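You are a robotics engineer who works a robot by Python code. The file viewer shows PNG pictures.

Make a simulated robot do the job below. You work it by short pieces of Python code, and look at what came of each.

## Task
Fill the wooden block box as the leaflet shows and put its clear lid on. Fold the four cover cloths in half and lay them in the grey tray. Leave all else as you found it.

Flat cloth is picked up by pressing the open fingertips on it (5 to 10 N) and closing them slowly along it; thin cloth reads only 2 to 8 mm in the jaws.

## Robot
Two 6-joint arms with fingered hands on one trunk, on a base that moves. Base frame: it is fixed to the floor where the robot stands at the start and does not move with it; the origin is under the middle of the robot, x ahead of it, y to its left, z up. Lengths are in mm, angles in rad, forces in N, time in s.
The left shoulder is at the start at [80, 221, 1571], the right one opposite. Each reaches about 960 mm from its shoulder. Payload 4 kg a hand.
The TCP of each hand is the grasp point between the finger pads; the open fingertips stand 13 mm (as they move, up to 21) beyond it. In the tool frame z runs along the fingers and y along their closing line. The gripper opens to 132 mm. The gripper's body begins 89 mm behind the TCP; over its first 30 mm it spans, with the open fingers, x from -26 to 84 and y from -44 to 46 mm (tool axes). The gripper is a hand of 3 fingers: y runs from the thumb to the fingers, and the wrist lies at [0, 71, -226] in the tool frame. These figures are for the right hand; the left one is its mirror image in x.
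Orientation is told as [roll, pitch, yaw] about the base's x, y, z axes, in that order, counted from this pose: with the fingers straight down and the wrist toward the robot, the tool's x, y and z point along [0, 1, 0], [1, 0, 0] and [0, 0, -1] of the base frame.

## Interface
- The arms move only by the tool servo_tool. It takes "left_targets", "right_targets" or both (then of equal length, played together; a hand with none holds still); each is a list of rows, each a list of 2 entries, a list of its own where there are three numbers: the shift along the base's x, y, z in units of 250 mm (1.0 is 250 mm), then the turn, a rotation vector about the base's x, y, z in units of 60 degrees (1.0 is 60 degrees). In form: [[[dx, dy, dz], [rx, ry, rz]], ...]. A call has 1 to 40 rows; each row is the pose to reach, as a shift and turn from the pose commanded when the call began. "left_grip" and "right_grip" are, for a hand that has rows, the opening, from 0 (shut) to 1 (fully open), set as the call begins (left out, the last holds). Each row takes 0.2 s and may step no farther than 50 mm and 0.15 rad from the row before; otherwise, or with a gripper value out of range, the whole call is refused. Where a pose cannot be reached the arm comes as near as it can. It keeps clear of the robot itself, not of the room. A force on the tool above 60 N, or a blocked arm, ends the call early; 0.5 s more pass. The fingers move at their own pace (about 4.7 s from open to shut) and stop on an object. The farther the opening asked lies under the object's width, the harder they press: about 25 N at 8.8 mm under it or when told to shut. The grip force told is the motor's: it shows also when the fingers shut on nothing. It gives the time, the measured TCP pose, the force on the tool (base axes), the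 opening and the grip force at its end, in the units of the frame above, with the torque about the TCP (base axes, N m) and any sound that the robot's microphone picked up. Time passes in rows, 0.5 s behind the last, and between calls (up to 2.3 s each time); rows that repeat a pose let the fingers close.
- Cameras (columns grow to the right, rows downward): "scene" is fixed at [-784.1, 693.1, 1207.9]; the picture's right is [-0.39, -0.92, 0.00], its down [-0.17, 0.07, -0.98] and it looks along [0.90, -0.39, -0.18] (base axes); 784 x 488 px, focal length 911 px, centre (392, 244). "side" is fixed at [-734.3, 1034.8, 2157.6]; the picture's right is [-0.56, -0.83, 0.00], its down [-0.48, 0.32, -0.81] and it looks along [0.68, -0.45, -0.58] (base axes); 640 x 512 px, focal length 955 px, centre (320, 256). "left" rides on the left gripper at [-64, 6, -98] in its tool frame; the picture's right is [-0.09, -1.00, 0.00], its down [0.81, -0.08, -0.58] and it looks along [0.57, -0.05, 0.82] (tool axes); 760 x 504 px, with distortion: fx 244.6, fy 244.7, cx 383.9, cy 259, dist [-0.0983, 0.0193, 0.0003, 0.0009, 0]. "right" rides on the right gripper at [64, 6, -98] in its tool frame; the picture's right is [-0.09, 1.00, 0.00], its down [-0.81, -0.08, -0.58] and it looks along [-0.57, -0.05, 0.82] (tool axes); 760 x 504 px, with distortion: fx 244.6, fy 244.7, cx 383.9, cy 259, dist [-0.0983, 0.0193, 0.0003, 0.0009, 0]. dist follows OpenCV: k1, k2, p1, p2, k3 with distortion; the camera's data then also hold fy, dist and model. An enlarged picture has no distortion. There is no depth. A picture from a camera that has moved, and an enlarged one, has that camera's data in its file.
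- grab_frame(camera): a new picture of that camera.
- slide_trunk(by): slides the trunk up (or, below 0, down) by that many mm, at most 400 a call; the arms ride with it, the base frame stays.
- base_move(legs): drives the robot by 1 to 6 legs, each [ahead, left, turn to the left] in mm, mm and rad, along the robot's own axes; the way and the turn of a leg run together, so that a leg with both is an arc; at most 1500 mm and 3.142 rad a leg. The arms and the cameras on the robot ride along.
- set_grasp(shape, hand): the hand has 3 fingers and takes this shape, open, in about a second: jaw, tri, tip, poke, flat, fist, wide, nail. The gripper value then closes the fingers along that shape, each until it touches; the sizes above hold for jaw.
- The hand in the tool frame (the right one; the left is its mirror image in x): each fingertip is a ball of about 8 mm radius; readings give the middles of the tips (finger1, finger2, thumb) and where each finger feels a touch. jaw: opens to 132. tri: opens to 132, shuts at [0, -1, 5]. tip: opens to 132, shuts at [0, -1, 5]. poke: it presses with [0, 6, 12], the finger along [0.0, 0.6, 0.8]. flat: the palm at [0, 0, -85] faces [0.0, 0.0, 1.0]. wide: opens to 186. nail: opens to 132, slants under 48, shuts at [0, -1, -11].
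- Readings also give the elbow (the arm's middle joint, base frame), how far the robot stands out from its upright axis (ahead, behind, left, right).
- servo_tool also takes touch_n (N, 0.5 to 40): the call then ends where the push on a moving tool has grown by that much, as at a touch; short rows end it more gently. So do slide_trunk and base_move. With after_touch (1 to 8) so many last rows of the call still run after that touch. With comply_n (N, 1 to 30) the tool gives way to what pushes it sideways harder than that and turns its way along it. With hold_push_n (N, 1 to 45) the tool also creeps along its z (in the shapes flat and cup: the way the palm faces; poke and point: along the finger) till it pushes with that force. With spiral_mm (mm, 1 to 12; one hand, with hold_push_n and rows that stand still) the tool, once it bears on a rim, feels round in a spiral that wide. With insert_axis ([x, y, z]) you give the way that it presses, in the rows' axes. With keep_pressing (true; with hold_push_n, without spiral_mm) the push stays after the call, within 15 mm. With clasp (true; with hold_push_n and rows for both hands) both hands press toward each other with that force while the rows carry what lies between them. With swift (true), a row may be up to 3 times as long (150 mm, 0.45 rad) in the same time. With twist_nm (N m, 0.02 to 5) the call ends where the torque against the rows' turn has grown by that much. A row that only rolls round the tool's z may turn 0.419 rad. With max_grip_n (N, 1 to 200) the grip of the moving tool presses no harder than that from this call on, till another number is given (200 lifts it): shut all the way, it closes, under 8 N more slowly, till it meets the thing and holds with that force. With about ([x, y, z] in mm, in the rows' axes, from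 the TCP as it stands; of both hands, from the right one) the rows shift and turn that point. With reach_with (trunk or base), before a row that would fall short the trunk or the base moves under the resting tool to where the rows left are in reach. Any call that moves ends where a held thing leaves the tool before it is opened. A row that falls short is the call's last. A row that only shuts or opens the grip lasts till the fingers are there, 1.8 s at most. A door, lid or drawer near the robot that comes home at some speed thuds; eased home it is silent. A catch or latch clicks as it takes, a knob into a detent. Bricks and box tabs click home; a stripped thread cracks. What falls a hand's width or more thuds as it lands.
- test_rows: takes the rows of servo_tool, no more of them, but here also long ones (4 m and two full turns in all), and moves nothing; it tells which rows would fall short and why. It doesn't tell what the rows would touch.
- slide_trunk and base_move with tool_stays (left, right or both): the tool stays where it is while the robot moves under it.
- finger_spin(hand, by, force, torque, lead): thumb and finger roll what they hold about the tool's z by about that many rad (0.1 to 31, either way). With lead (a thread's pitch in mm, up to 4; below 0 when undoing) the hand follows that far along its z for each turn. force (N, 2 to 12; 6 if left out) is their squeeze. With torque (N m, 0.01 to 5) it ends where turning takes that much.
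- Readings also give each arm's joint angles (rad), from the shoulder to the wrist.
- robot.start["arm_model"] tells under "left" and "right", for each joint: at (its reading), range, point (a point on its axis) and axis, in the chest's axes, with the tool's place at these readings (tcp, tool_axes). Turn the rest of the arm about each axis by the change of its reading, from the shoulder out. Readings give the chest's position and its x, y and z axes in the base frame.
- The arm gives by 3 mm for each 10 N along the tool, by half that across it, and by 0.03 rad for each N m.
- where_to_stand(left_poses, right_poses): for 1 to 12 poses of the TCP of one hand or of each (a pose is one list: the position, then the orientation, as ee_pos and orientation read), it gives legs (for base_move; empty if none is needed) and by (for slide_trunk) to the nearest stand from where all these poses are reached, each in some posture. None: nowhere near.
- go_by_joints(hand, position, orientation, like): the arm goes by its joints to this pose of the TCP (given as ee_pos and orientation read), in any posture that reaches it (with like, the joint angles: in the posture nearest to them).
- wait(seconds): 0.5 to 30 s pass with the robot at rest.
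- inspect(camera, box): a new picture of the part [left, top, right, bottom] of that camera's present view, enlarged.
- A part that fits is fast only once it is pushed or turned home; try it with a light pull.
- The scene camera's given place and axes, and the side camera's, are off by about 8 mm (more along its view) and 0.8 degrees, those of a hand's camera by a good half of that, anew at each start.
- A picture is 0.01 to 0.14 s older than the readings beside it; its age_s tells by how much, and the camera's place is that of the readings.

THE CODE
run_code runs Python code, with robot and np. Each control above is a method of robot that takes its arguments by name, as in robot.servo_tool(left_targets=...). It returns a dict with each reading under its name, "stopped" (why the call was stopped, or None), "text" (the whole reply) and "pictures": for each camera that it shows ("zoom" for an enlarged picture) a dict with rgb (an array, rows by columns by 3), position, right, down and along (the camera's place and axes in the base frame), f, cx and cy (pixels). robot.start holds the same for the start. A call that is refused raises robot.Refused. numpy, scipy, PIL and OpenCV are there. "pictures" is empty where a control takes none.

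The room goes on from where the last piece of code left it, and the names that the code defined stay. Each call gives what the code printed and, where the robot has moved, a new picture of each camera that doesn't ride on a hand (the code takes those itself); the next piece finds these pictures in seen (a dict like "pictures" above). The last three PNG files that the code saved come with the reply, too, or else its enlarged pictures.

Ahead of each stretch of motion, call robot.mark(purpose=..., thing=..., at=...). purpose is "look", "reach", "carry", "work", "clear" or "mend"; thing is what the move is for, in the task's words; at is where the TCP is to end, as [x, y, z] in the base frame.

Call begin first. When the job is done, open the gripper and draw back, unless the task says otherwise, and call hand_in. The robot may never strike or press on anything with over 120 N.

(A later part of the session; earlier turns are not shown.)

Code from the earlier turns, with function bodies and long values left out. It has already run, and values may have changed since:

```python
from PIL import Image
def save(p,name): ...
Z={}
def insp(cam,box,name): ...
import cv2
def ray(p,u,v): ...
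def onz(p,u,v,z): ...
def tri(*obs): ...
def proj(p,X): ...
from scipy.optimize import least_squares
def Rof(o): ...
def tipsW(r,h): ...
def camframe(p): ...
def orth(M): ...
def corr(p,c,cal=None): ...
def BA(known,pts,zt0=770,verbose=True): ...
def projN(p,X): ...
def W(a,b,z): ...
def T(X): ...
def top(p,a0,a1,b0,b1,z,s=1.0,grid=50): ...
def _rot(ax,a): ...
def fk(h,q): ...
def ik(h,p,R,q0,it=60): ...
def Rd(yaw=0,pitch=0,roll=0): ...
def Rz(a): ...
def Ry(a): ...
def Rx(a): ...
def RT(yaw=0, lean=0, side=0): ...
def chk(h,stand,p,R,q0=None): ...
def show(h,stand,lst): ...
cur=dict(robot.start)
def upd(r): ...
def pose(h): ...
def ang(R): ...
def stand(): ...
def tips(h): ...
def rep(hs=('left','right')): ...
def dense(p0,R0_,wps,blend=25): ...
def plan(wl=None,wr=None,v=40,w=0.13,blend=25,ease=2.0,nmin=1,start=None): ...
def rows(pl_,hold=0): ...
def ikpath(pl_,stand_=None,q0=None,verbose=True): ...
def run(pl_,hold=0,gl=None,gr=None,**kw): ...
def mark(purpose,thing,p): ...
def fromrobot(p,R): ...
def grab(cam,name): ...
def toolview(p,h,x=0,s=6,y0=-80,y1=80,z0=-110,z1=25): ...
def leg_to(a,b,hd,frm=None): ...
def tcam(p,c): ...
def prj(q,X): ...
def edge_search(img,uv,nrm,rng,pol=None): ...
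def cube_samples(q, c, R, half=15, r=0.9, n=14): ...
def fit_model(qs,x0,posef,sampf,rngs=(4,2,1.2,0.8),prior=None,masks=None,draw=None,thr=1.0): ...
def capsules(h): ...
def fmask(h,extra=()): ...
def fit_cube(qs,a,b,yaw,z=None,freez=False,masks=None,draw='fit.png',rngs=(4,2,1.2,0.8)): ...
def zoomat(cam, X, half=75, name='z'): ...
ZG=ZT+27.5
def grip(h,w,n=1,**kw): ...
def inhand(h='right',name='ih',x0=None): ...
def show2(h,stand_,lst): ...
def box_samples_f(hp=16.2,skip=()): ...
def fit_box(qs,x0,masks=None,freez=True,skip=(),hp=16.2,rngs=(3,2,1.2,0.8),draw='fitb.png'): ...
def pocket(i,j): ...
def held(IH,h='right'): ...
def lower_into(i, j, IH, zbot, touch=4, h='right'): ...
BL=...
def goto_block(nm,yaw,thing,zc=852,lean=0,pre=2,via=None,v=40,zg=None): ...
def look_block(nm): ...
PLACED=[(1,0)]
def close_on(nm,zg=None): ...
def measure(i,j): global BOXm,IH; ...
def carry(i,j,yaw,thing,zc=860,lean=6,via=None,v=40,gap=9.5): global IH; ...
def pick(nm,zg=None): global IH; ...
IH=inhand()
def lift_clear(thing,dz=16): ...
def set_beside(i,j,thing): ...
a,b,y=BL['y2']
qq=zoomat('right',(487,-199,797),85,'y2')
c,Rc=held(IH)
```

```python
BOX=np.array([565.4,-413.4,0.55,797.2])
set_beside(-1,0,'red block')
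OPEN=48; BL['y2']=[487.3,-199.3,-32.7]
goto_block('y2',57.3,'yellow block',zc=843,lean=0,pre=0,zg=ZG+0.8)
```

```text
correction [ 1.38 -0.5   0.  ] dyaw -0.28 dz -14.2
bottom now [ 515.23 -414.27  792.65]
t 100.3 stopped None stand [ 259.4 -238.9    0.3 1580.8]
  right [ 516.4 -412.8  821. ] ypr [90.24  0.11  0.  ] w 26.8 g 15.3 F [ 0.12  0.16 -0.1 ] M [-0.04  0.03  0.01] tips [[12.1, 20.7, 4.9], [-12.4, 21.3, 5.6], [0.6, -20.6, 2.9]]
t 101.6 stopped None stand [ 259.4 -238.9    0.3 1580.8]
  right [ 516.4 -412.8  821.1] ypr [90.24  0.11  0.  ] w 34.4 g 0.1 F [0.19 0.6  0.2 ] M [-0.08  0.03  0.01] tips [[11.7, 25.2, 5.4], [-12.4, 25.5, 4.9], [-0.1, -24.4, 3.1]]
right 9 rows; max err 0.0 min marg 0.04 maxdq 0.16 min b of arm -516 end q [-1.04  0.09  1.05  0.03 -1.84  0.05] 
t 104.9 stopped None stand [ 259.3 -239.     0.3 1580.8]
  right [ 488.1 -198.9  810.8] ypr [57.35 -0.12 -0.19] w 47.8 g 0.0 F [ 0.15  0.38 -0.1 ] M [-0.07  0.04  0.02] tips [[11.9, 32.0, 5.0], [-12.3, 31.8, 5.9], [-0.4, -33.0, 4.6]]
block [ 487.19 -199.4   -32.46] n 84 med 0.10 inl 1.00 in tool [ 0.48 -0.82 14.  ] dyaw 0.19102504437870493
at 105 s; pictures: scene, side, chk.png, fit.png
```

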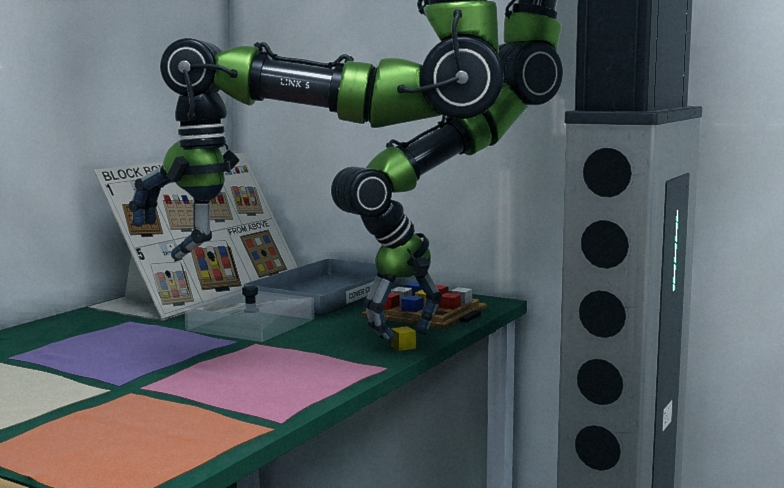

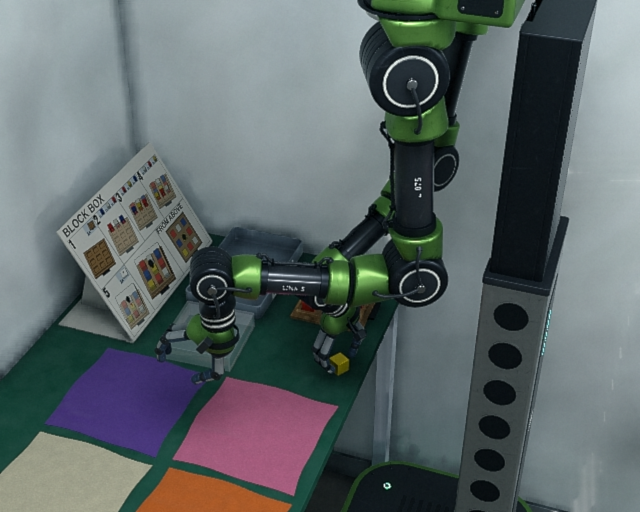

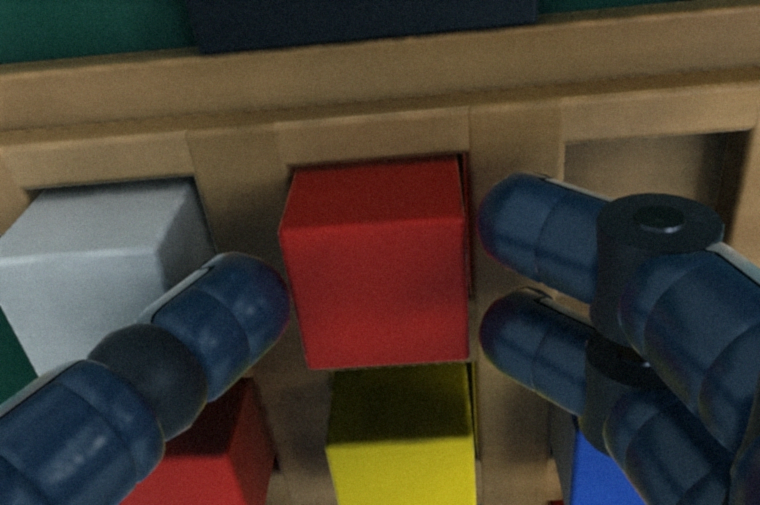

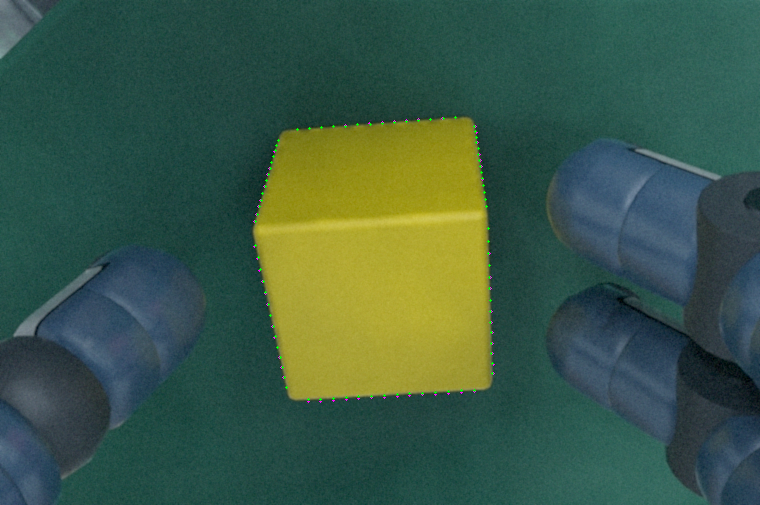

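```python
def outline_samples(hb=85,zb=-8.3):
    def f(q,c,R):
        S_=[];D_=[];N_=[]; o=R.T@(q['position']-c)
        for ax in (0,1):
            for s in (-1,1):
                if s*o[ax]>hb: continue
                for t in np.linspace(-80,80,33):
                    if ax==0 and s==-1 and abs(t)<34: continue
                    X=np.array([0,0,zb]); X[ax]=s*hb; X[1-ax]=t; d=np.zeros(3); d[1-ax]=1; n=np.zeros(3); n[ax]=s
                    S_.append(X);D_.append(d);N_.append(n)
        return np.array(S_),np.array(D_),np.array(N_),np.array([-.9,-.3,-.1])
    return f
def fit_outline(qs,x0,masks=None,hb=85,draw='fitb.png'):
    return fit_model(qs,x0[:3],lambda x:(np.array([x[0],x[1],797.2]),Rz(np.radians(x[2]))),outline_samples(hb),(3,2,1.2,0.8),masks=masks,draw=draw,thr=3)
qprev=tcam(Z['b'],'right')
nearonly=lambda q,X: X[:,0]<520
for hb in (84.5,85,85.5): print(hb,fit_outline([qprev],BOX,masks=[nearonly],hb=hb))
pick('y2',ZG+0.7)
carry(-1,1,90,'yellow block',zc=845,lean=0)
c,Rc=held(IH); print(fit_outline([tcam(Z['b'],'right')],BOX,masks=[nearonly]))
```

```text
numpy/_core/fromnumeric.py:3860: RuntimeWarning: Mean of empty slice.
  return _methods._mean(a, axis=axis, dtype=dtype,
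numpy/_core/_methods.py:144: RuntimeWarning: invalid value encountered in scalar divide
  ret = ret.dtype.type(ret / rcount)
code25:57: RuntimeWarning: Mean of empty slice.
  r=res(x); info='n %d med %.2f inl %.2f'%(len(r),np.median(np.abs(r)),(np.abs(r)<0.4).mean())
84.5 (array([2666.56, -394.8 ,    1.03]), 'n 0 med nan inl nan')
85 (array([ 339.92, -415.71,    0.45]), 'n 0 med nan inl nan')
85.5 (array([53470.24,    49.56,  -194.34]), 'n 0 med nan inl nan')
t 106.4 stopped None stand [ 259.4 -238.9    0.3 1580.8]
  right [ 487.3 -199.3  810.2] ypr [57.35 -0.12 -0.19] w 26.3 g 15.0 F [ 0.29  0.4  -0.1 ] M [-0.09  0.06  0.02] tips [[11.4, 20.7, 5.0], [-12.3, 20.8, 4.7], [0.1, -21.1, 2.9]]
[[10.8, 15.1, 4.5], [-12.1, 15.8, 5.0], [-0.6, -15.5, 4.4]]
in hand [-0.59 -1.67 13.25  1.03 -0.1  -0.44] n 52 med 0.01 inl 1.00
right 8 rows; max err 0.0 min marg 0.03 maxdq 0.17 min b of arm -509 end q [-0.77 -0.28  1.51 -0.48 -1.74 -0.76] 
t 108.6 stopped None stand [ 259.4 -238.9    0.3 1580.8]
  right [ 514.2 -362.1  835. ] ypr [90.35 -0.    0.4 ] w 26.2 g 15.0 F [-0.12  0.34 -0.4 ] M [-0.06  0.01  0.01] tips [[11.4, 20.7, 5.0], [-12.3, 20.8, 4.7], [0.1, -21.1, 2.9]]
in hand [-0.3  -1.23 13.21  1.08  0.51 -0.64] n 51 med 0.02 inl 1.00
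block [ 514.47 -363.24  821.78] [90.99 -0.5  -0.69]
box [ 511.89 -415.92    0.55  927.68] n 1 med 0.00 inl 1.00
box [ 537.48 2495.42    0.55] n 0 med nan inl nan
pocket by new fit [ 461.41 -366.4     0.  ] old [ 514.92 -363.88    0.  ] block bottom [ 514.34 -363.42  806.78]
(array([ 333.63, -415.67,    0.52]), 'n 0 med nan inl nan')
at 109 s; pictures: scene, side, fit.png, fitb.png
```

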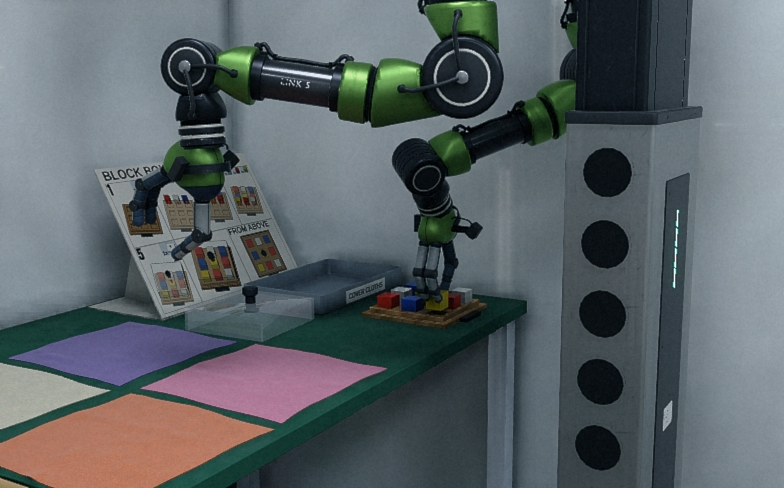

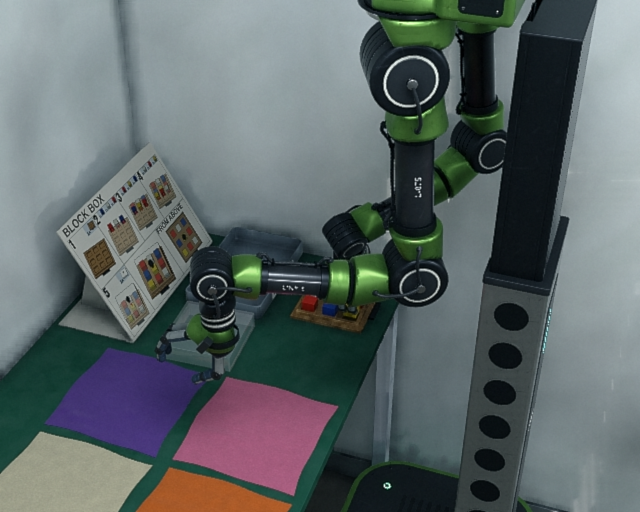

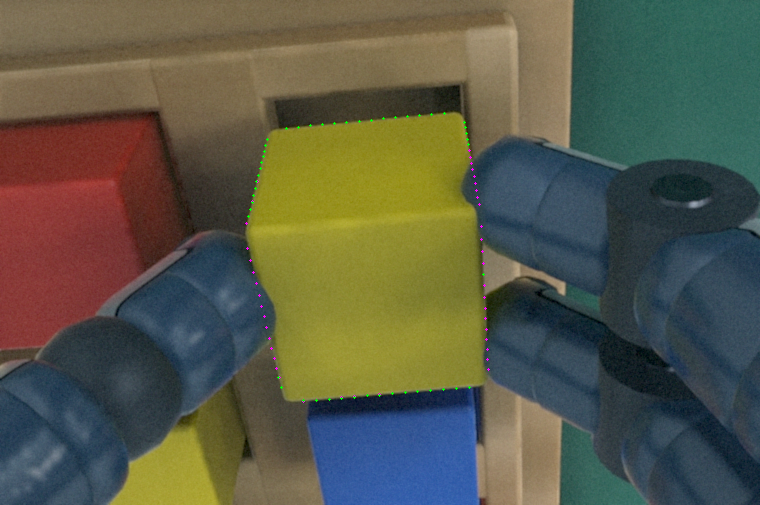

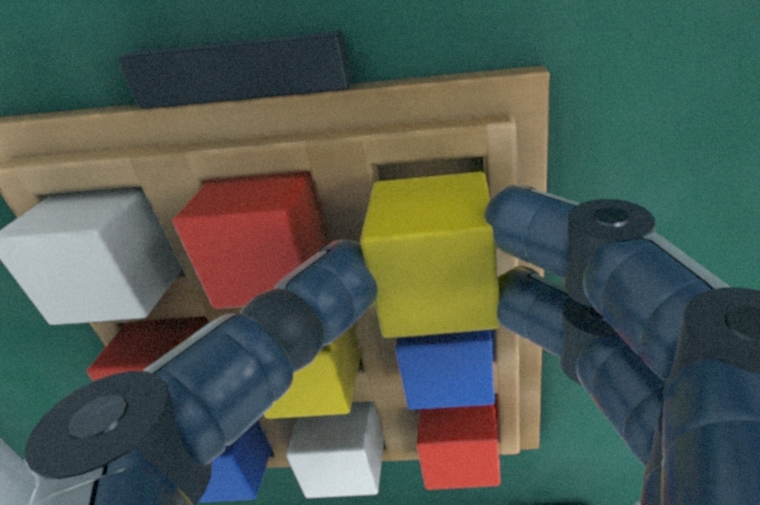

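```python
qi=tcam(Z['ih'],'right'); c1=onz(qi,275,99.5,797.2); c2=onz(qi,464,84,797.2)
print(c1,c2,(c1+c2)/2+[16.1,0.15,0],pocket(-1,1),BOX)
qb_=tcam(Z['b'],'right'); print(onz(qb_,549,68,782.3),onz(qb_,548,73,789))
```

```text
[ 499.26 -378.63  797.2 ] [ 499.06 -347.81  797.2 ] [ 515.26 -363.07  797.2 ] [ 514.92 -363.88    0.  ] [ 565.4  -413.4     0.55  797.2 ]
[ 480.66 -328.32  782.3 ] [ 480.29 -329.73  789.  ]
at 109 s; pictures: none, as the robot has not moved
```

```python
BOX=np.array([565.6,-413.35,0.55,797.2])
set_beside(-1,1,'yellow block')
insp('scene',[175,270,325,350],'lid1'); insp('side',[150,290,265,380],'lid2')
save(Z['lid1'],'lid1.png'); save(Z['lid2'],'lid2.png')
```

```text
correction [ 0.79 -0.41  0.  ] dyaw -0.44 dz -14.5
bottom now [ 515.21 -364.15  792.68]
t 110.1 stopped None stand [ 259.3 -239.     0.3 1580.8]
  right [ 515.  -362.8  820.9] ypr [89.84  0.12  0.4 ] w 26.4 g 15.2 F [ 0.15  0.38 -1.  ] M [-0.08  0.03  0.01] tips [[11.4, 20.7, 5.0], [-12.3, 20.8, 4.7], [0.1, -21.1, 2.9]]
t 111.0 stopped None stand [ 259.4 -238.9    0.3 1580.8]
  right [ 514.6 -362.5  820.9] ypr [89.84  0.12  0.4 ] w 32.8 g 0.0 F [ 0.27  0.54 -0.5 ] M [-0.08  0.04  0.  ] tips [[12.5, 23.5, 4.7], [-12.3, 25.0, 4.8], [-0.3, -24.7, 3.9]]
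at 112 s; pictures: scene, side, chk.png, lid1.png, lid2.png
```

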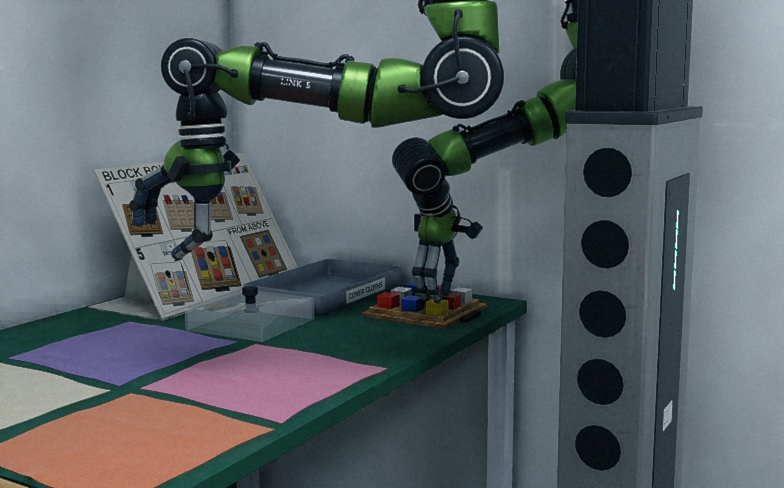

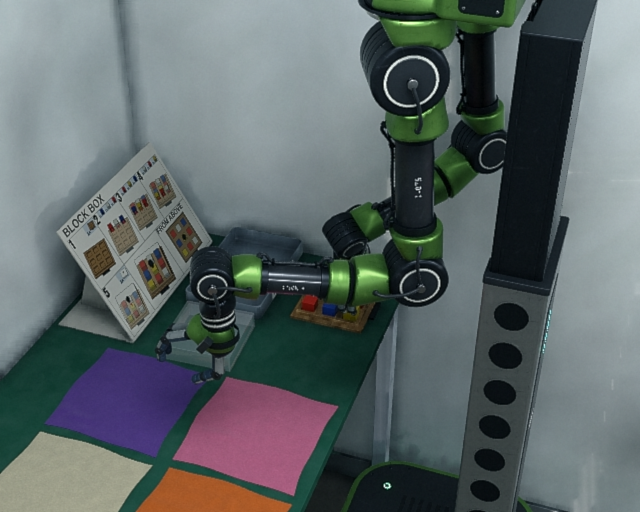

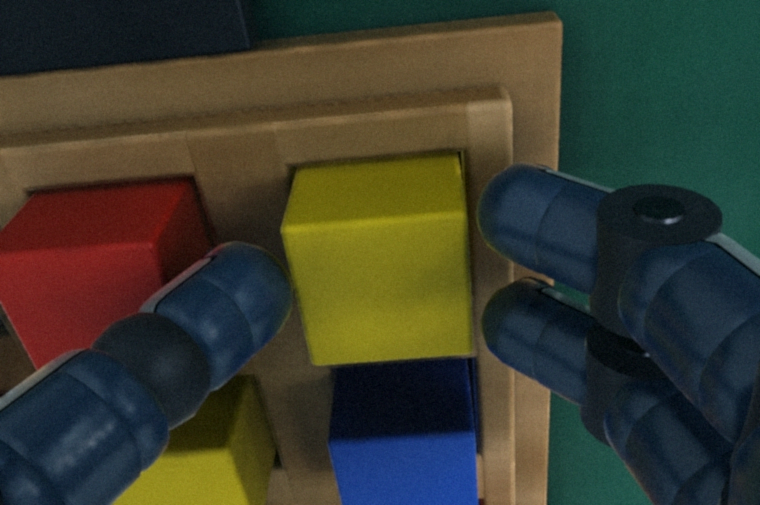

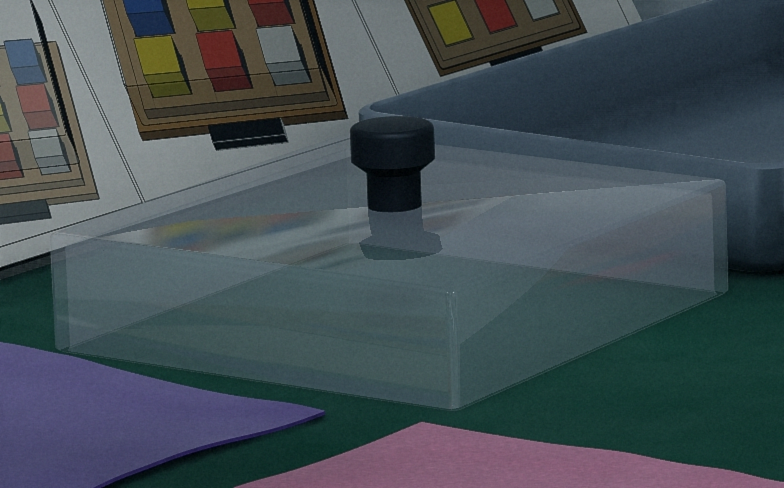

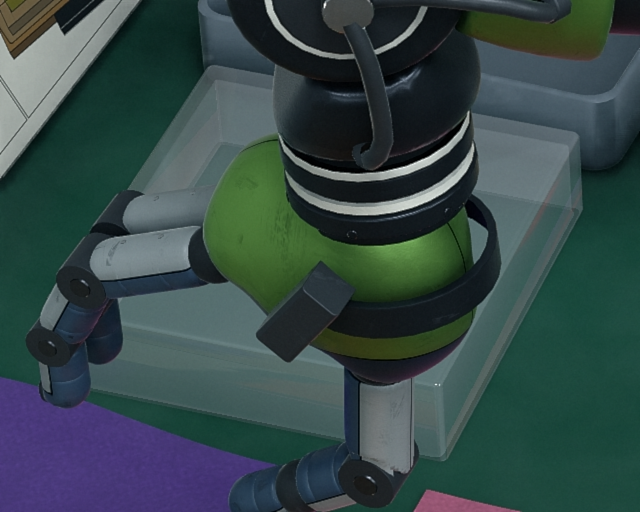

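```python
ql1=tcam(Z['lid1'],'scene'); ql2=tcam(Z['lid2'],'side'); qf=tcam(Z['f'],'side')
print('NL bottom',tri((ql1,455,409),(ql2,441,461)),'NL top',tri((ql1,452,291),(ql2,437,386)))
print('NR bottom',tri((ql1,728,291),(ql2,582,208)),'NR top',tri((ql1,725,179),(ql2,579,132)))
print('FL bottom',tri((ql1,56,347),(qf,27,361)),'FL top',tri((ql1,51,233),(qf,24,328)))
print('FR top',onz(ql2,210,65,820))
print('knob top',tri((ql1,392,124),(qf,140,266)),'knob base',tri((ql1,395,208),(qf,141,287)))
d=np.linalg.norm(np.array([790,-185,830])-ql1['position']); print('mm/px',d/ql1['f'],'head dia',84*d/ql1['f'],'neck',53*d/ql1['f'],'head h',40*d/ql1['f'])
for SBx in [stand(),(259,-239,0.3,1540),(259,-239,0.3,1510)]:
  print(SBx)
  show2('right',SBx,[('lid',788,-185,y,(890,845)) for y in (93,130,140,-87,-45)]+[('lidbox',566,-413,y,(890,850)) for y in (90,130,140,-90,-45)])
```

```text
NL bottom (array([ 707.81, -109.96,  782.27]), [0.5, 0.5]) NL top (array([ 707.23, -109.86,  820.76]), [0.5, 0.5])
NR bottom (array([ 716.83, -269.55,  781.99]), [0.2, 0.2]) NR top (array([ 716.63, -269.4 ,  821.74]), [0.0, 0.0])
FL bottom (array([866.55, -99.77, 783.23]), [0.1, 0.1]) FL top (array([865.13, -98.94, 822.44]), [0.3, 0.3])
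FR top [ 877.7  -260.46  820.  ]
knob top (array([ 789.53, -181.61,  850.53]), [0.5, 0.5]) knob base (array([ 794.25, -187.88,  819.93]), [0.1, 0.1])
mm/px 0.3397333140116798 head dia 28.537598376981105 neck 18.005865642619028 head h 13.589332560467192
(np.float64(259.31054760723214), np.float64(-239.00757289181735), np.float64(0.28589601629733497), 1580.8)
lid     y  93 | z890 e  10 m 0.17 | z845 e  42 m 0.00 [-0.66  0.81  0.03 -0.54 -1.33 -0.7 ] minb -276.0
lid     y 130 | z890 e   0 m 0.69 | z845 e  17 m 0.49 [-0.68  0.54  0.53 -0.75 -1.18 -1.25] minb -317.0
lid     y 140 | z890 e   0 m 0.78 | z845 e   0 m 0.31 [-0.68  0.62  0.34 -0.84 -1.   -1.27] minb -303.0
lid     y -87 | z890 e   0 m 0.86 | z845 e   0 m 0.51 [-0.42  0.51  0.54  0.83 -0.95  1.48] minb -370.0
lid     y -45 | z890 e   0 m 0.38 | z845 e  30 m 0.00 [-0.42  0.8   0.03  0.67 -1.21  0.85] minb -338.0
lidbox  y  90 | z890 e   0 m 0.27 | z850 e   0 m 0.37 [-0.48 -0.27  1.55 -0.61 -1.64 -1.02] minb -489.0
lidbox  y 130 | z890 e   0 m 0.72 | z850 e   0 m 0.76 [-0.51 -0.39  1.64 -0.74 -1.21 -1.5 ] minb -512.0
lidbox  y 140 | z890 e   0 m 0.69 | z850 e   0 m 0.73 [-0.49 -0.42  1.65 -0.74 -1.08 -1.64] minb -515.0
lidbox  y -90 | z890 e   0 m 0.51 | z850 e   0 m 0.60 [ 0.11 -0.34  1.6   0.7  -1.41  1.29] minb -484.0
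lidbox  y -45 | z890 e   0 m 0.10 | z850 e   0 m 0.20 [ 0.02 -0.22  1.5   0.48 -1.8   0.76] minb -463.0
(259, -239, 0.3, 1540)
lid     y  93 | z890 e   0 m 0.32 | z845 e  23 m 0.40 [-0.66  0.58  0.6  -0.54 -1.61 -0.86] minb -313.0
lid     y 130 | z890 e   0 m 0.58 | z845 e   0 m 0.66 [-0.68  0.5   0.69 -0.73 -1.28 -1.33] minb -324.0
lid     y 140 | z890 e   0 m 0.68 | z845 e   0 m 0.75 [-0.68  0.45  0.79 -0.74 -1.2  -1.49] minb -336.0
lid     y -87 | z890 e   0 m 0.78 | z845 e   0 m 0.83 [-0.42  0.4   0.87  0.74 -1.1   1.65] minb -385.0
lid     y -45 | z890 e   0 m 0.41 | z845 e   0 m 0.27 [-0.42  0.71  0.31  0.66 -1.36  0.95] minb -347.0
lidbox  y  90 | z890 e   0 m 0.18 | z850 e   0 m 0.27 [-0.48 -0.31  1.7  -0.61 -1.73 -1.09] minb -495.0
lidbox  y 130 | z890 e   0 m 0.63 | z850 e   0 m 0.71 [-0.51 -0.43  1.79 -0.72 -1.29 -1.58] minb -519.0
lidbox  y 140 | z890 e   0 m 0.62 | z850 e   0 m 0.69 [-0.49 -0.46  1.81 -0.71 -1.16 -1.72] minb -522.0
lidbox  y -90 | z890 e   0 m 0.43 | z850 e   0 m 0.51 [ 0.11 -0.38  1.75  0.7  -1.49  1.37] minb -484.0
lidbox  y -45 | z890 e   1 m 0.00 | z850 e   0 m 0.10 [ 0.02 -0.25  1.66  0.5  -1.91  0.82] minb -463.0
(259, -239, 0.3, 1510)
lid     y  93 | z890 e   0 m 0.21 | z845 e   0 m 0.40 [-0.66  0.67  0.49 -0.55 -1.61 -0.85] minb -298.0
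lid     y 130 | z890 e   0 m 0.50 | z845 e   0 m 0.63 [-0.68  0.44  0.89 -0.71 -1.38 -1.42] minb -335.0
lid     y 140 | z890 e   0 m 0.60 | z845 e   0 m 0.72 [-0.68  0.4   0.96 -0.72 -1.29 -1.58] minb -346.0
lid     y -87 | z890 e   0 m 0.70 | z845 e   0 m 0.82 [-0.42  0.35  1.02  0.7  -1.19  1.74] minb -391.0
lid     y -45 | z890 e   0 m 0.31 | z845 e   0 m 0.46 [-0.42  0.56  0.68  0.65 -1.55  1.09] minb -364.0
lidbox  y  90 | z890 e   0 m 0.11 | z850 e   0 m 0.20 [-0.48 -0.33  1.81 -0.62 -1.8  -1.14] minb -498.0
lidbox  y 130 | z890 e   0 m 0.54 | z850 e   0 m 0.65 [-0.51 -0.45  1.89 -0.7  -1.36 -1.63] minb -522.0
lidbox  y 140 | z890 e   0 m 0.52 | z850 e   0 m 0.65 [-0.49 -0.48  1.91 -0.69 -1.22 -1.78] minb -526.0
lidbox  y -90 | z890 e   0 m 0.36 | z850 e   0 m 0.45 [ 0.11 -0.4   1.86  0.69 -1.56  1.42] minb -484.0
lidbox  y -45 | z890 e  30 m 0.00 | z850 e   0 m 0.02 [ 0.02 -0.27  1.76  0.51 -1.99  0.86] minb -463.0
at 112 s; pictures: none, as the robot has not moved
```

```python
p,R=pose('right')
p_=plan(wr=[((p[0],p[1],858),R,20),((690,-250,905),RT(93,3),80),((790,-186,960),RT(93.4))],v=42); ok,Q=ikpath(p_)
show2('right',(259,-239,0.3,1500),[('lid',790,-186,93.4,(880,847))])
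if ok:
    mark('reach','clear lid',(790,-186,847)); run(p_,gr=48); rep(['right'])
    upd(robot.slide_trunk(by=-80)); rep(['right'])
    zoomat('right',(790,-186,830),200,'lid3'); save(Z['lid3'],'lid3.png')
    zoomat('right',(790,-186,845),60,'lid4'); save(Z['lid4'],'lid4.png')
```

```text
right 11 rows; max err 0.0 min marg 0.18 maxdq 0.13 min b of arm -512 end q [-0.65  0.56  0.82 -0.57 -1.79 -0.98] 
lid     y  93 | z880 e   0 m 0.22 | z847 e   0 m 0.34 [-0.65  0.63  0.61 -0.56 -1.66 -0.9 ] minb -305.0
t 114.6 stopped None stand [ 259.3 -239.     0.3 1580.8]
  right [ 790.3 -185.6  960.4] ypr [93.33  0.13 -0.22] w 48.0 g 0.1 F [ 0.18  0.24 -0.5 ] M [-0.06  0.04  0.  ] tips [[12.2, 31.8, 5.1], [-11.7, 32.7, 5.4], [0.7, -32.8, 4.3]]
t 116.1 stopped None stand [ 259.4 -238.9    0.3 1501.2]
  right [ 790.4 -185.2  880.7] ypr [93.33  0.13 -0.22] w 48.0 g 0.1 F [0.12 0.16 0.2 ] M [-0.05  0.02  0.01] tips [[12.2, 31.8, 5.1], [-11.7, 32.7, 5.4], [0.7, -32.8, 4.3]]
at 116 s; pictures: scene, side, lid3.png, lid4.png
```

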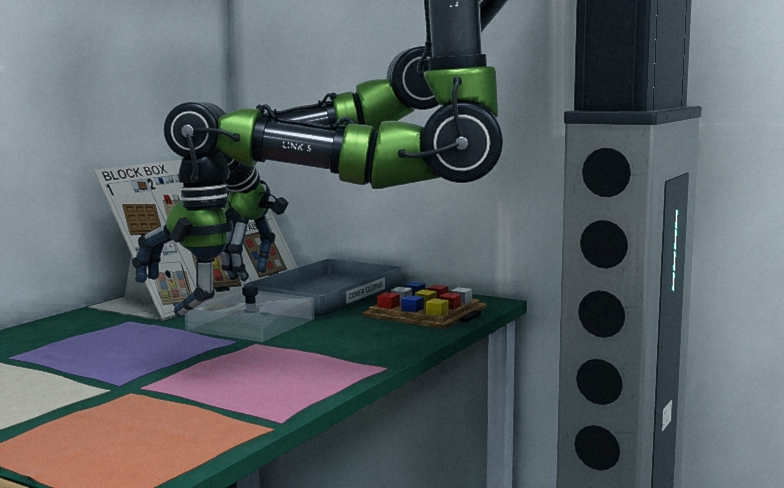

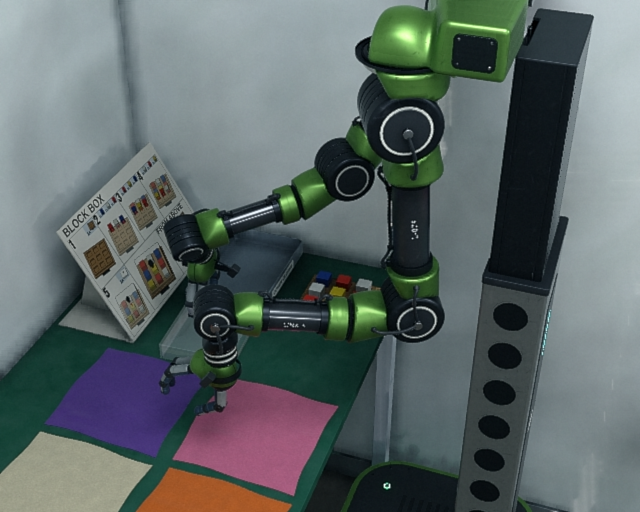

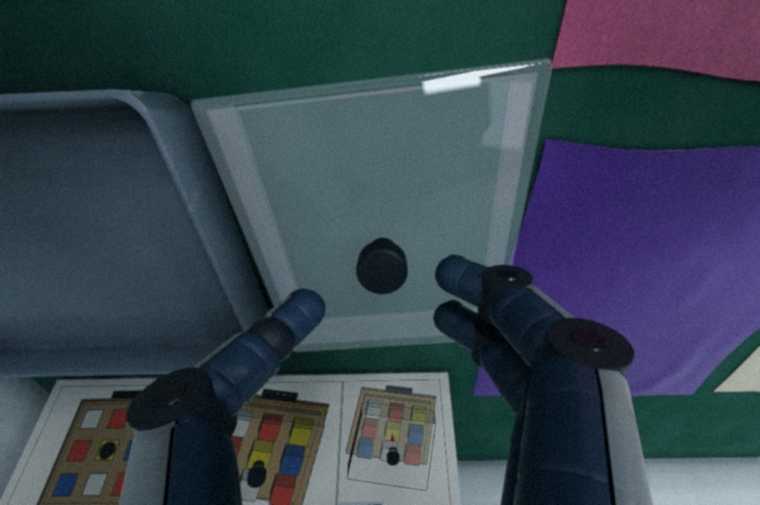

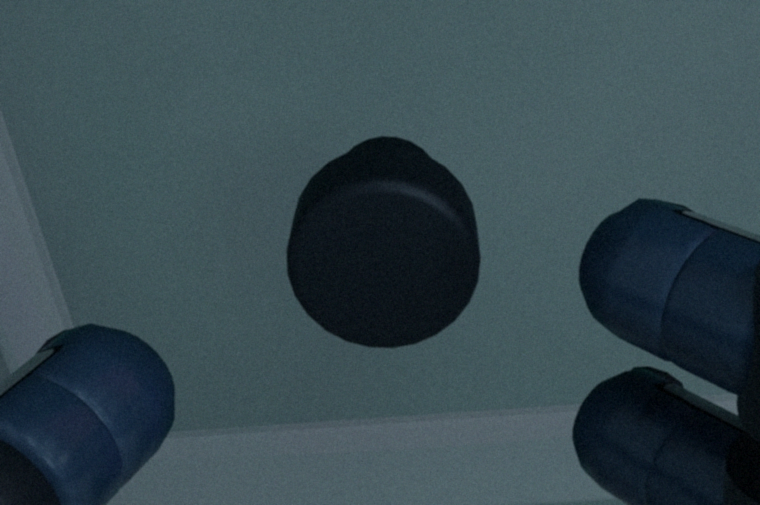

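```python
q4=tcam(Z['lid4'],'right'); q3_=tcam(Z['lid3'],'right')
def circ(P_):
    A=np.c_[2*P_[:,0],2*P_[:,1],np.ones(len(P_))]; s=np.linalg.lstsq(A,(P_[:,:2]**2).sum(1),rcond=None)[0]; return s[:2],np.sqrt(s[2]+s[0]**2+s[1]**2)
for z in (846,848,850): print(z,circ(np.array([onz(q4,*uv,z) for uv in [(287,258),(296,297),(320,328),(350,343),(385,347),(440,332),(470,296),(480,260)]])))
for z in (835,837,839): print(z,circ(np.array([onz(q4,*uv,z) for uv in [(297,205),(312,177),(335,159),(438,162),(460,183),(473,210)]])))
print([onz(q3_,*uv,821.5) for uv in [(191,100),(553,60)]],[onz(q3_,*uv,821.5) for uv in [(296,351),(440,343)]])
qb2=tcam(insp('scene',[360,265,500,335],'full'),'scene')
im=np.ascontiguousarray(qb2['rgb'].copy())
for i in (-1,0,1):
    for j in (-1,0,1):
        for s in [(-1,-1),(-1,1),(1,1),(1,-1)]:
            u=prj(qb2,np.array([566.7+50*i+14.5*s[0],-409.8+50*j+14.5*s[1],819.3])); cv2.circle(im,(int(u[0]),int(u[1])),2,(0,255,0),-1)
Image.fromarray(im).save('t1.png')
```

```text
846 (array([ 790.93, -186.43]), np.float64(13.948424852010017))
848 (array([ 789.83, -186.33]), np.float64(13.730455959643008))
850 (array([ 788.73, -186.23]), np.float64(13.512487067230941))
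835 (array([ 790.83, -186.38]), np.float64(14.016760552589151))
837 (array([ 789.82, -186.29]), np.float64(13.815059450744872))
839 (array([ 788.81, -186.2 ]), np.float64(13.613358348967191))
[array([ 714.18, -270.17,  821.5 ]), array([ 704.84, -111.6 ,  821.5 ])] [array([ 873.67, -258.6 ,  821.5 ]), array([ 867.13, -144.94,  821.5 ])]
at 116 s; pictures: full.png, t1.png
```

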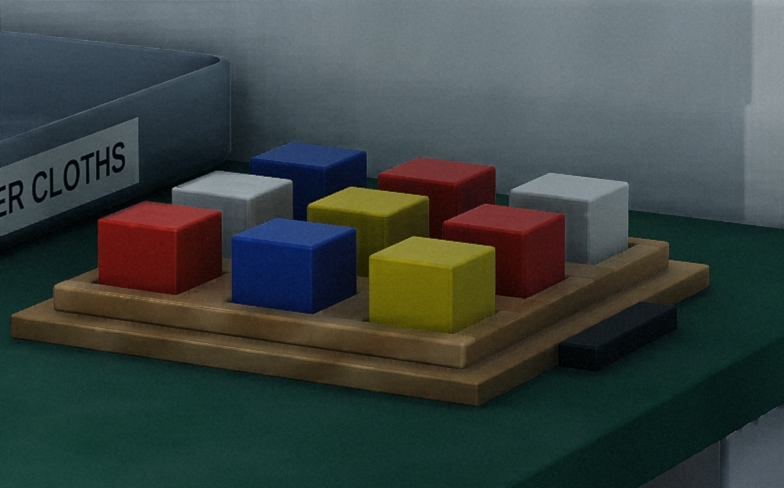

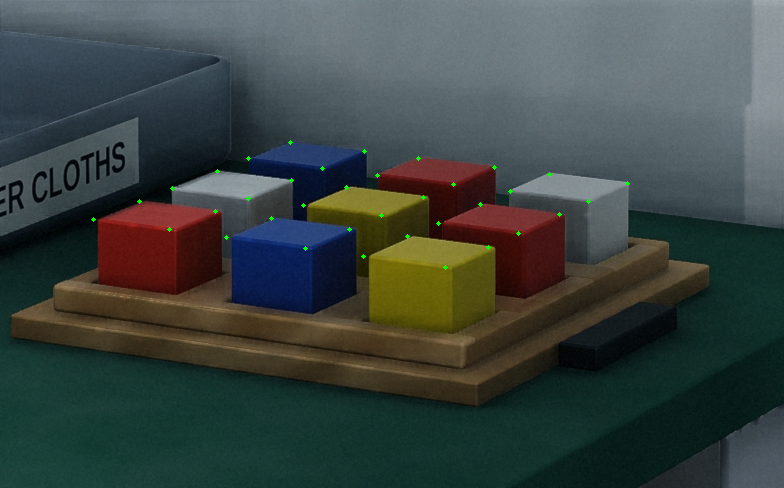

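```python
mark('reach','clear lid',(789.7,-186.5,846.3))
p_=plan(wr=[((789.7,-186.5,846.3),RT(93.4))],v=18); ikpath(p_); run(p_); rep(['right'])
grip('right',0,max_grip_n=25); rep(['right']); print(cur.get('right_touch'))
zoomat('right',(790,-186,835),190,'lid3'); save(Z['lid3'],'lid3.png')
zoomat('right',(790,-186,845),60,'lid4'); save(Z['lid4'],'lid4.png')
```

```text
right 4 rows; max err 0.0 min marg 0.23 maxdq 0.09 min b of arm -315 end q [-0.65  0.63  0.6  -0.56 -1.66 -0.9 ] 
t 118.0 stopped None stand [ 259.4 -238.9    0.3 1501.2]
  right [ 789.  -187.8  845.6] ypr [93.33 -0.29  0.1 ] w 48.0 g 0.1 F [0.11 0.66 0.1 ] M [-0.12  0.02  0.  ] tips [[12.2, 31.8, 5.1], [-11.7, 32.7, 5.4], [0.7, -32.8, 4.3]]
t 120.3 stopped None stand [ 259.3 -239.     0.3 1501.2]
  right [ 789.1 -187.8  845.3] ypr [93.28 -0.24  0.16] w 19.4 g 21.0 F [-0.07  0.42 -0.2 ] M [-0.02  0.04  0.  ] tips [[11.5, 14.8, 5.2], [-11.5, 18.7, 5.5], [0.5, -17.1, 2.9]]
[[7.9, 10.6, 5.7], [-8.9, 14.5, 5.9], [-0.9, -10.9, 3.9]]
at 120 s; pictures: scene, side, lid3.png, lid4.png
```

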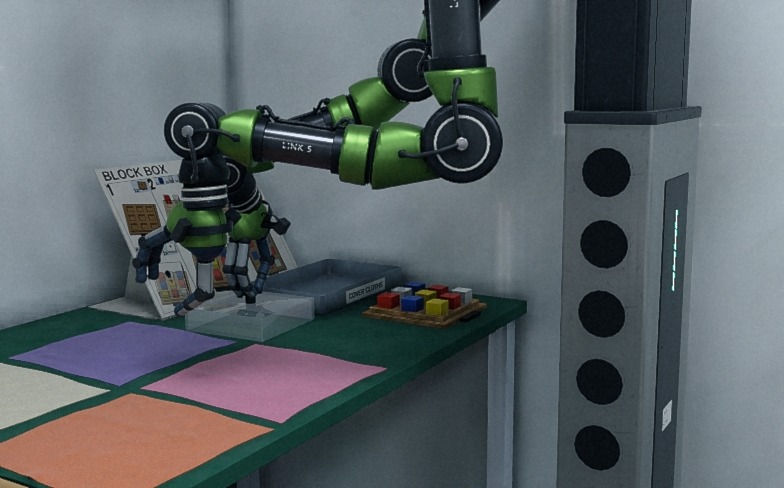

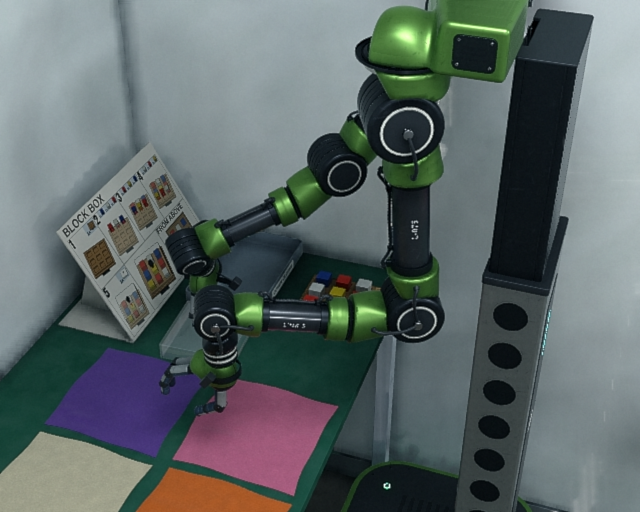

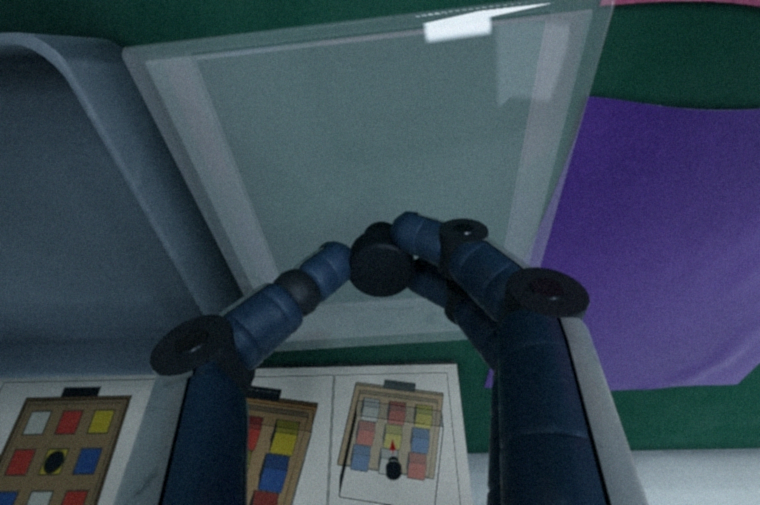

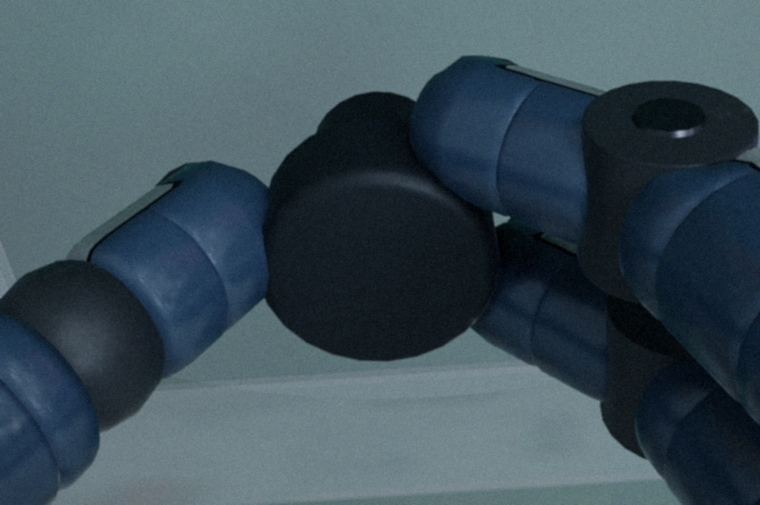

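```python
mark('carry','clear lid',(789,-188,917))
upd(robot.slide_trunk(by=72)); rep(['right']); print(cur.get('right_touch'))
def zbox(cam,box,name):
    z=robot.inspect(camera=cam,box=box)['pictures']['zoom']; Z[name]=z; save(z,name+'.png'); return tcam(z,cam)
qh=zbox('right',[110,20,660,385],'lid5')
qs5=zbox('scene',[175,225,325,315],'lid6')
```

```text
t 121.7 stopped None stand [ 259.4 -238.9    0.3 1573.2]
  right [ 789.4 -187.4  917.4] ypr [93.33 -0.24  0.1 ] w 19.4 g 25.2 F [-0.68  0.25 -2.8 ] M [-0.06 -0.09  0.01] tips [[11.5, 14.8, 5.2], [-11.5, 18.7, 5.5], [-0.4, -14.8, 3.0]]
[[7.7, 11.2, 4.6], [-9.2, 15.0, 5.4], [-0.8, -11.1, 3.2]]
at 122 s; pictures: scene, side, lid5.png, lid6.png
```

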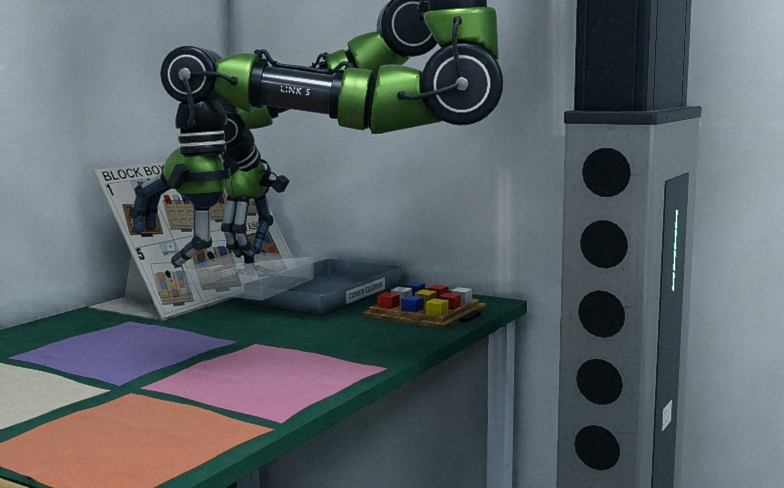

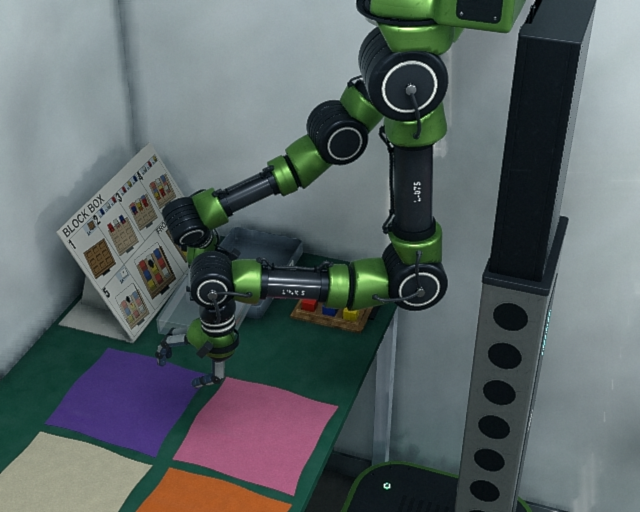

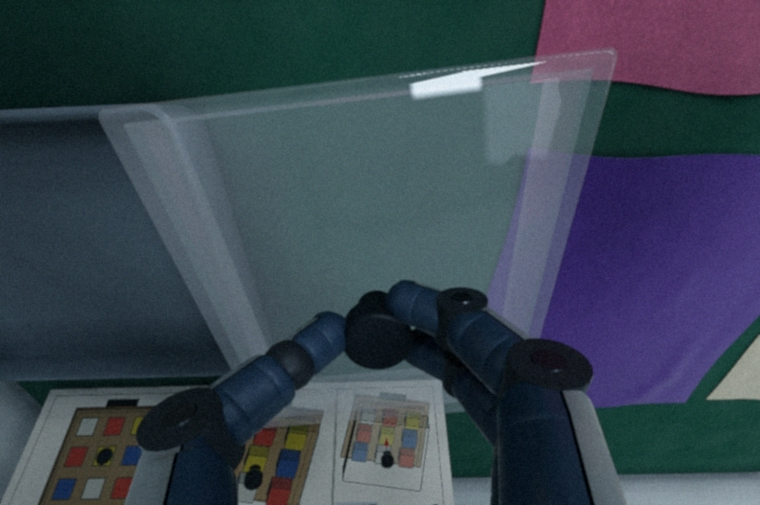

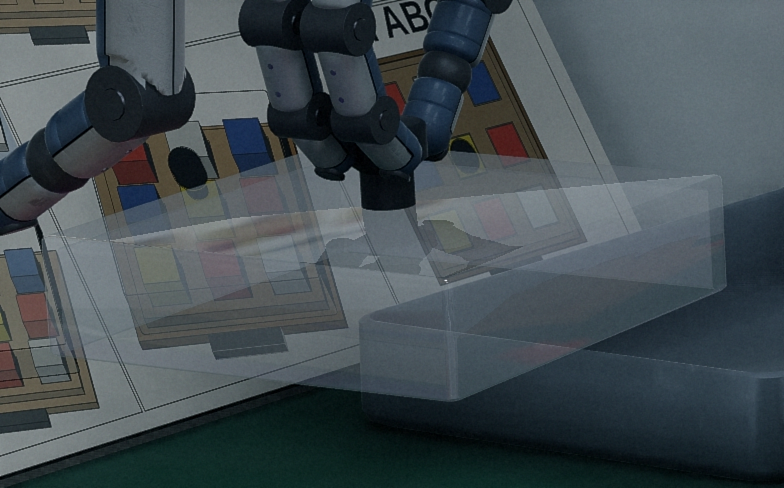

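```python
def fit_corners(obs,x0,hl=79.6,hh=19.5):
    def res(x):
        R=Rx(np.radians(x[5]))@Ry(-np.radians(x[4]))@Rz(np.radians(x[3])); r=[]
        for q,s,uv in obs:
            X=x[:3]+R@(np.array(s)*[hl,hl,hh]); r+=list((prj(q,X)-uv)*np.linalg.norm(X-q['position'])/q['f'])
        return np.array(r)
    s=least_squares(res,x0); return s.x,np.abs(s.fun).round(1)
NLb,NLt,NRb,NRt,FLb,FLt,FRt=(-1,1,-1),(-1,1,1),(-1,-1,-1),(-1,-1,1),(1,1,-1),(1,1,1),(1,-1,1)
print(fit_corners([(ql1,NLb,(455,409)),(ql1,NLt,(452,291)),(ql1,NRb,(728,291)),(ql1,NRt,(725,179)),(ql1,FLb,(56,347)),(ql1,FLt,(51,233)),(q3_,NRt,(191,100)),(q3_,NLt,(553,60))],[790,-186,802,3,0,0]))
xl,e=fit_corners([(qs5,NLb,(452,402)),(qs5,NLt,(447,282)),(qs5,NRb,(726,288)),(qs5,NRt,(722,174)),(qs5,FLb,(53,350)),(qs5,FLt,(48,233)),(qh,NRt,(98,111)),(qh,NLt,(619,47))],[790,-186,874,3,0,0]); print(xl,e)
```

```text
(array([ 789.95, -184.71,  802.95,    3.44,    0.66,   -0.47]), array([1.1, 0.8, 0.9, 0.3, 0.6, 0.9, 0.9, 0.2, 2. , 0.4, 1.8, 0.5, 1.8, 1.5, 1.8, 1.4]))
[ 789.67 -185.66  875.05    3.83    0.69   -2.02] [1.7 0.4 1.4 0.1 0.5 1.  0.5 0.1 0.9 0.6 0.1 0.1 1.3 0.  0.9 1.4]
at 122 s; pictures: none, as the robot has not moved
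```

```python
RL=Rx(np.radians(1.4))@RT(90.1)
p_=plan(wr=[((566,-414.5,912),RL,25),((565.6,-414.5,873),RL)],v=36); ok,Q=ikpath(p_)
if ok:
    mark('carry','clear lid',(565.6,-414.5,852)); run(p_); rep(['right'])
    qh=zbox('right',[110,20,660,385],'lid5')
    qs5=zbox('scene',[355,255,495,335],'lid6')
```

```text
right 12 rows; max err 0.0 min marg 0.15 maxdq 0.20 min b of arm -496 end q [-0.45 -0.31  1.68 -0.6  -1.69 -1.09] 
t 125.3 stopped None stand [ 259.4 -238.9    0.3 1573.2]
  right [ 565.3 -415.1  873.5] ypr [90.35 -0.12  1.2 ] w 19.4 g 25.1 F [-0.31  0.6  -2.  ] M [-0.1  -0.03  0.01] tips [[11.5, 14.8, 5.2], [-11.5, 18.7, 5.5], [-0.4, -14.8, 3.0]]
at 125 s; pictures: scene, side, lid5.png, lid6.png
```

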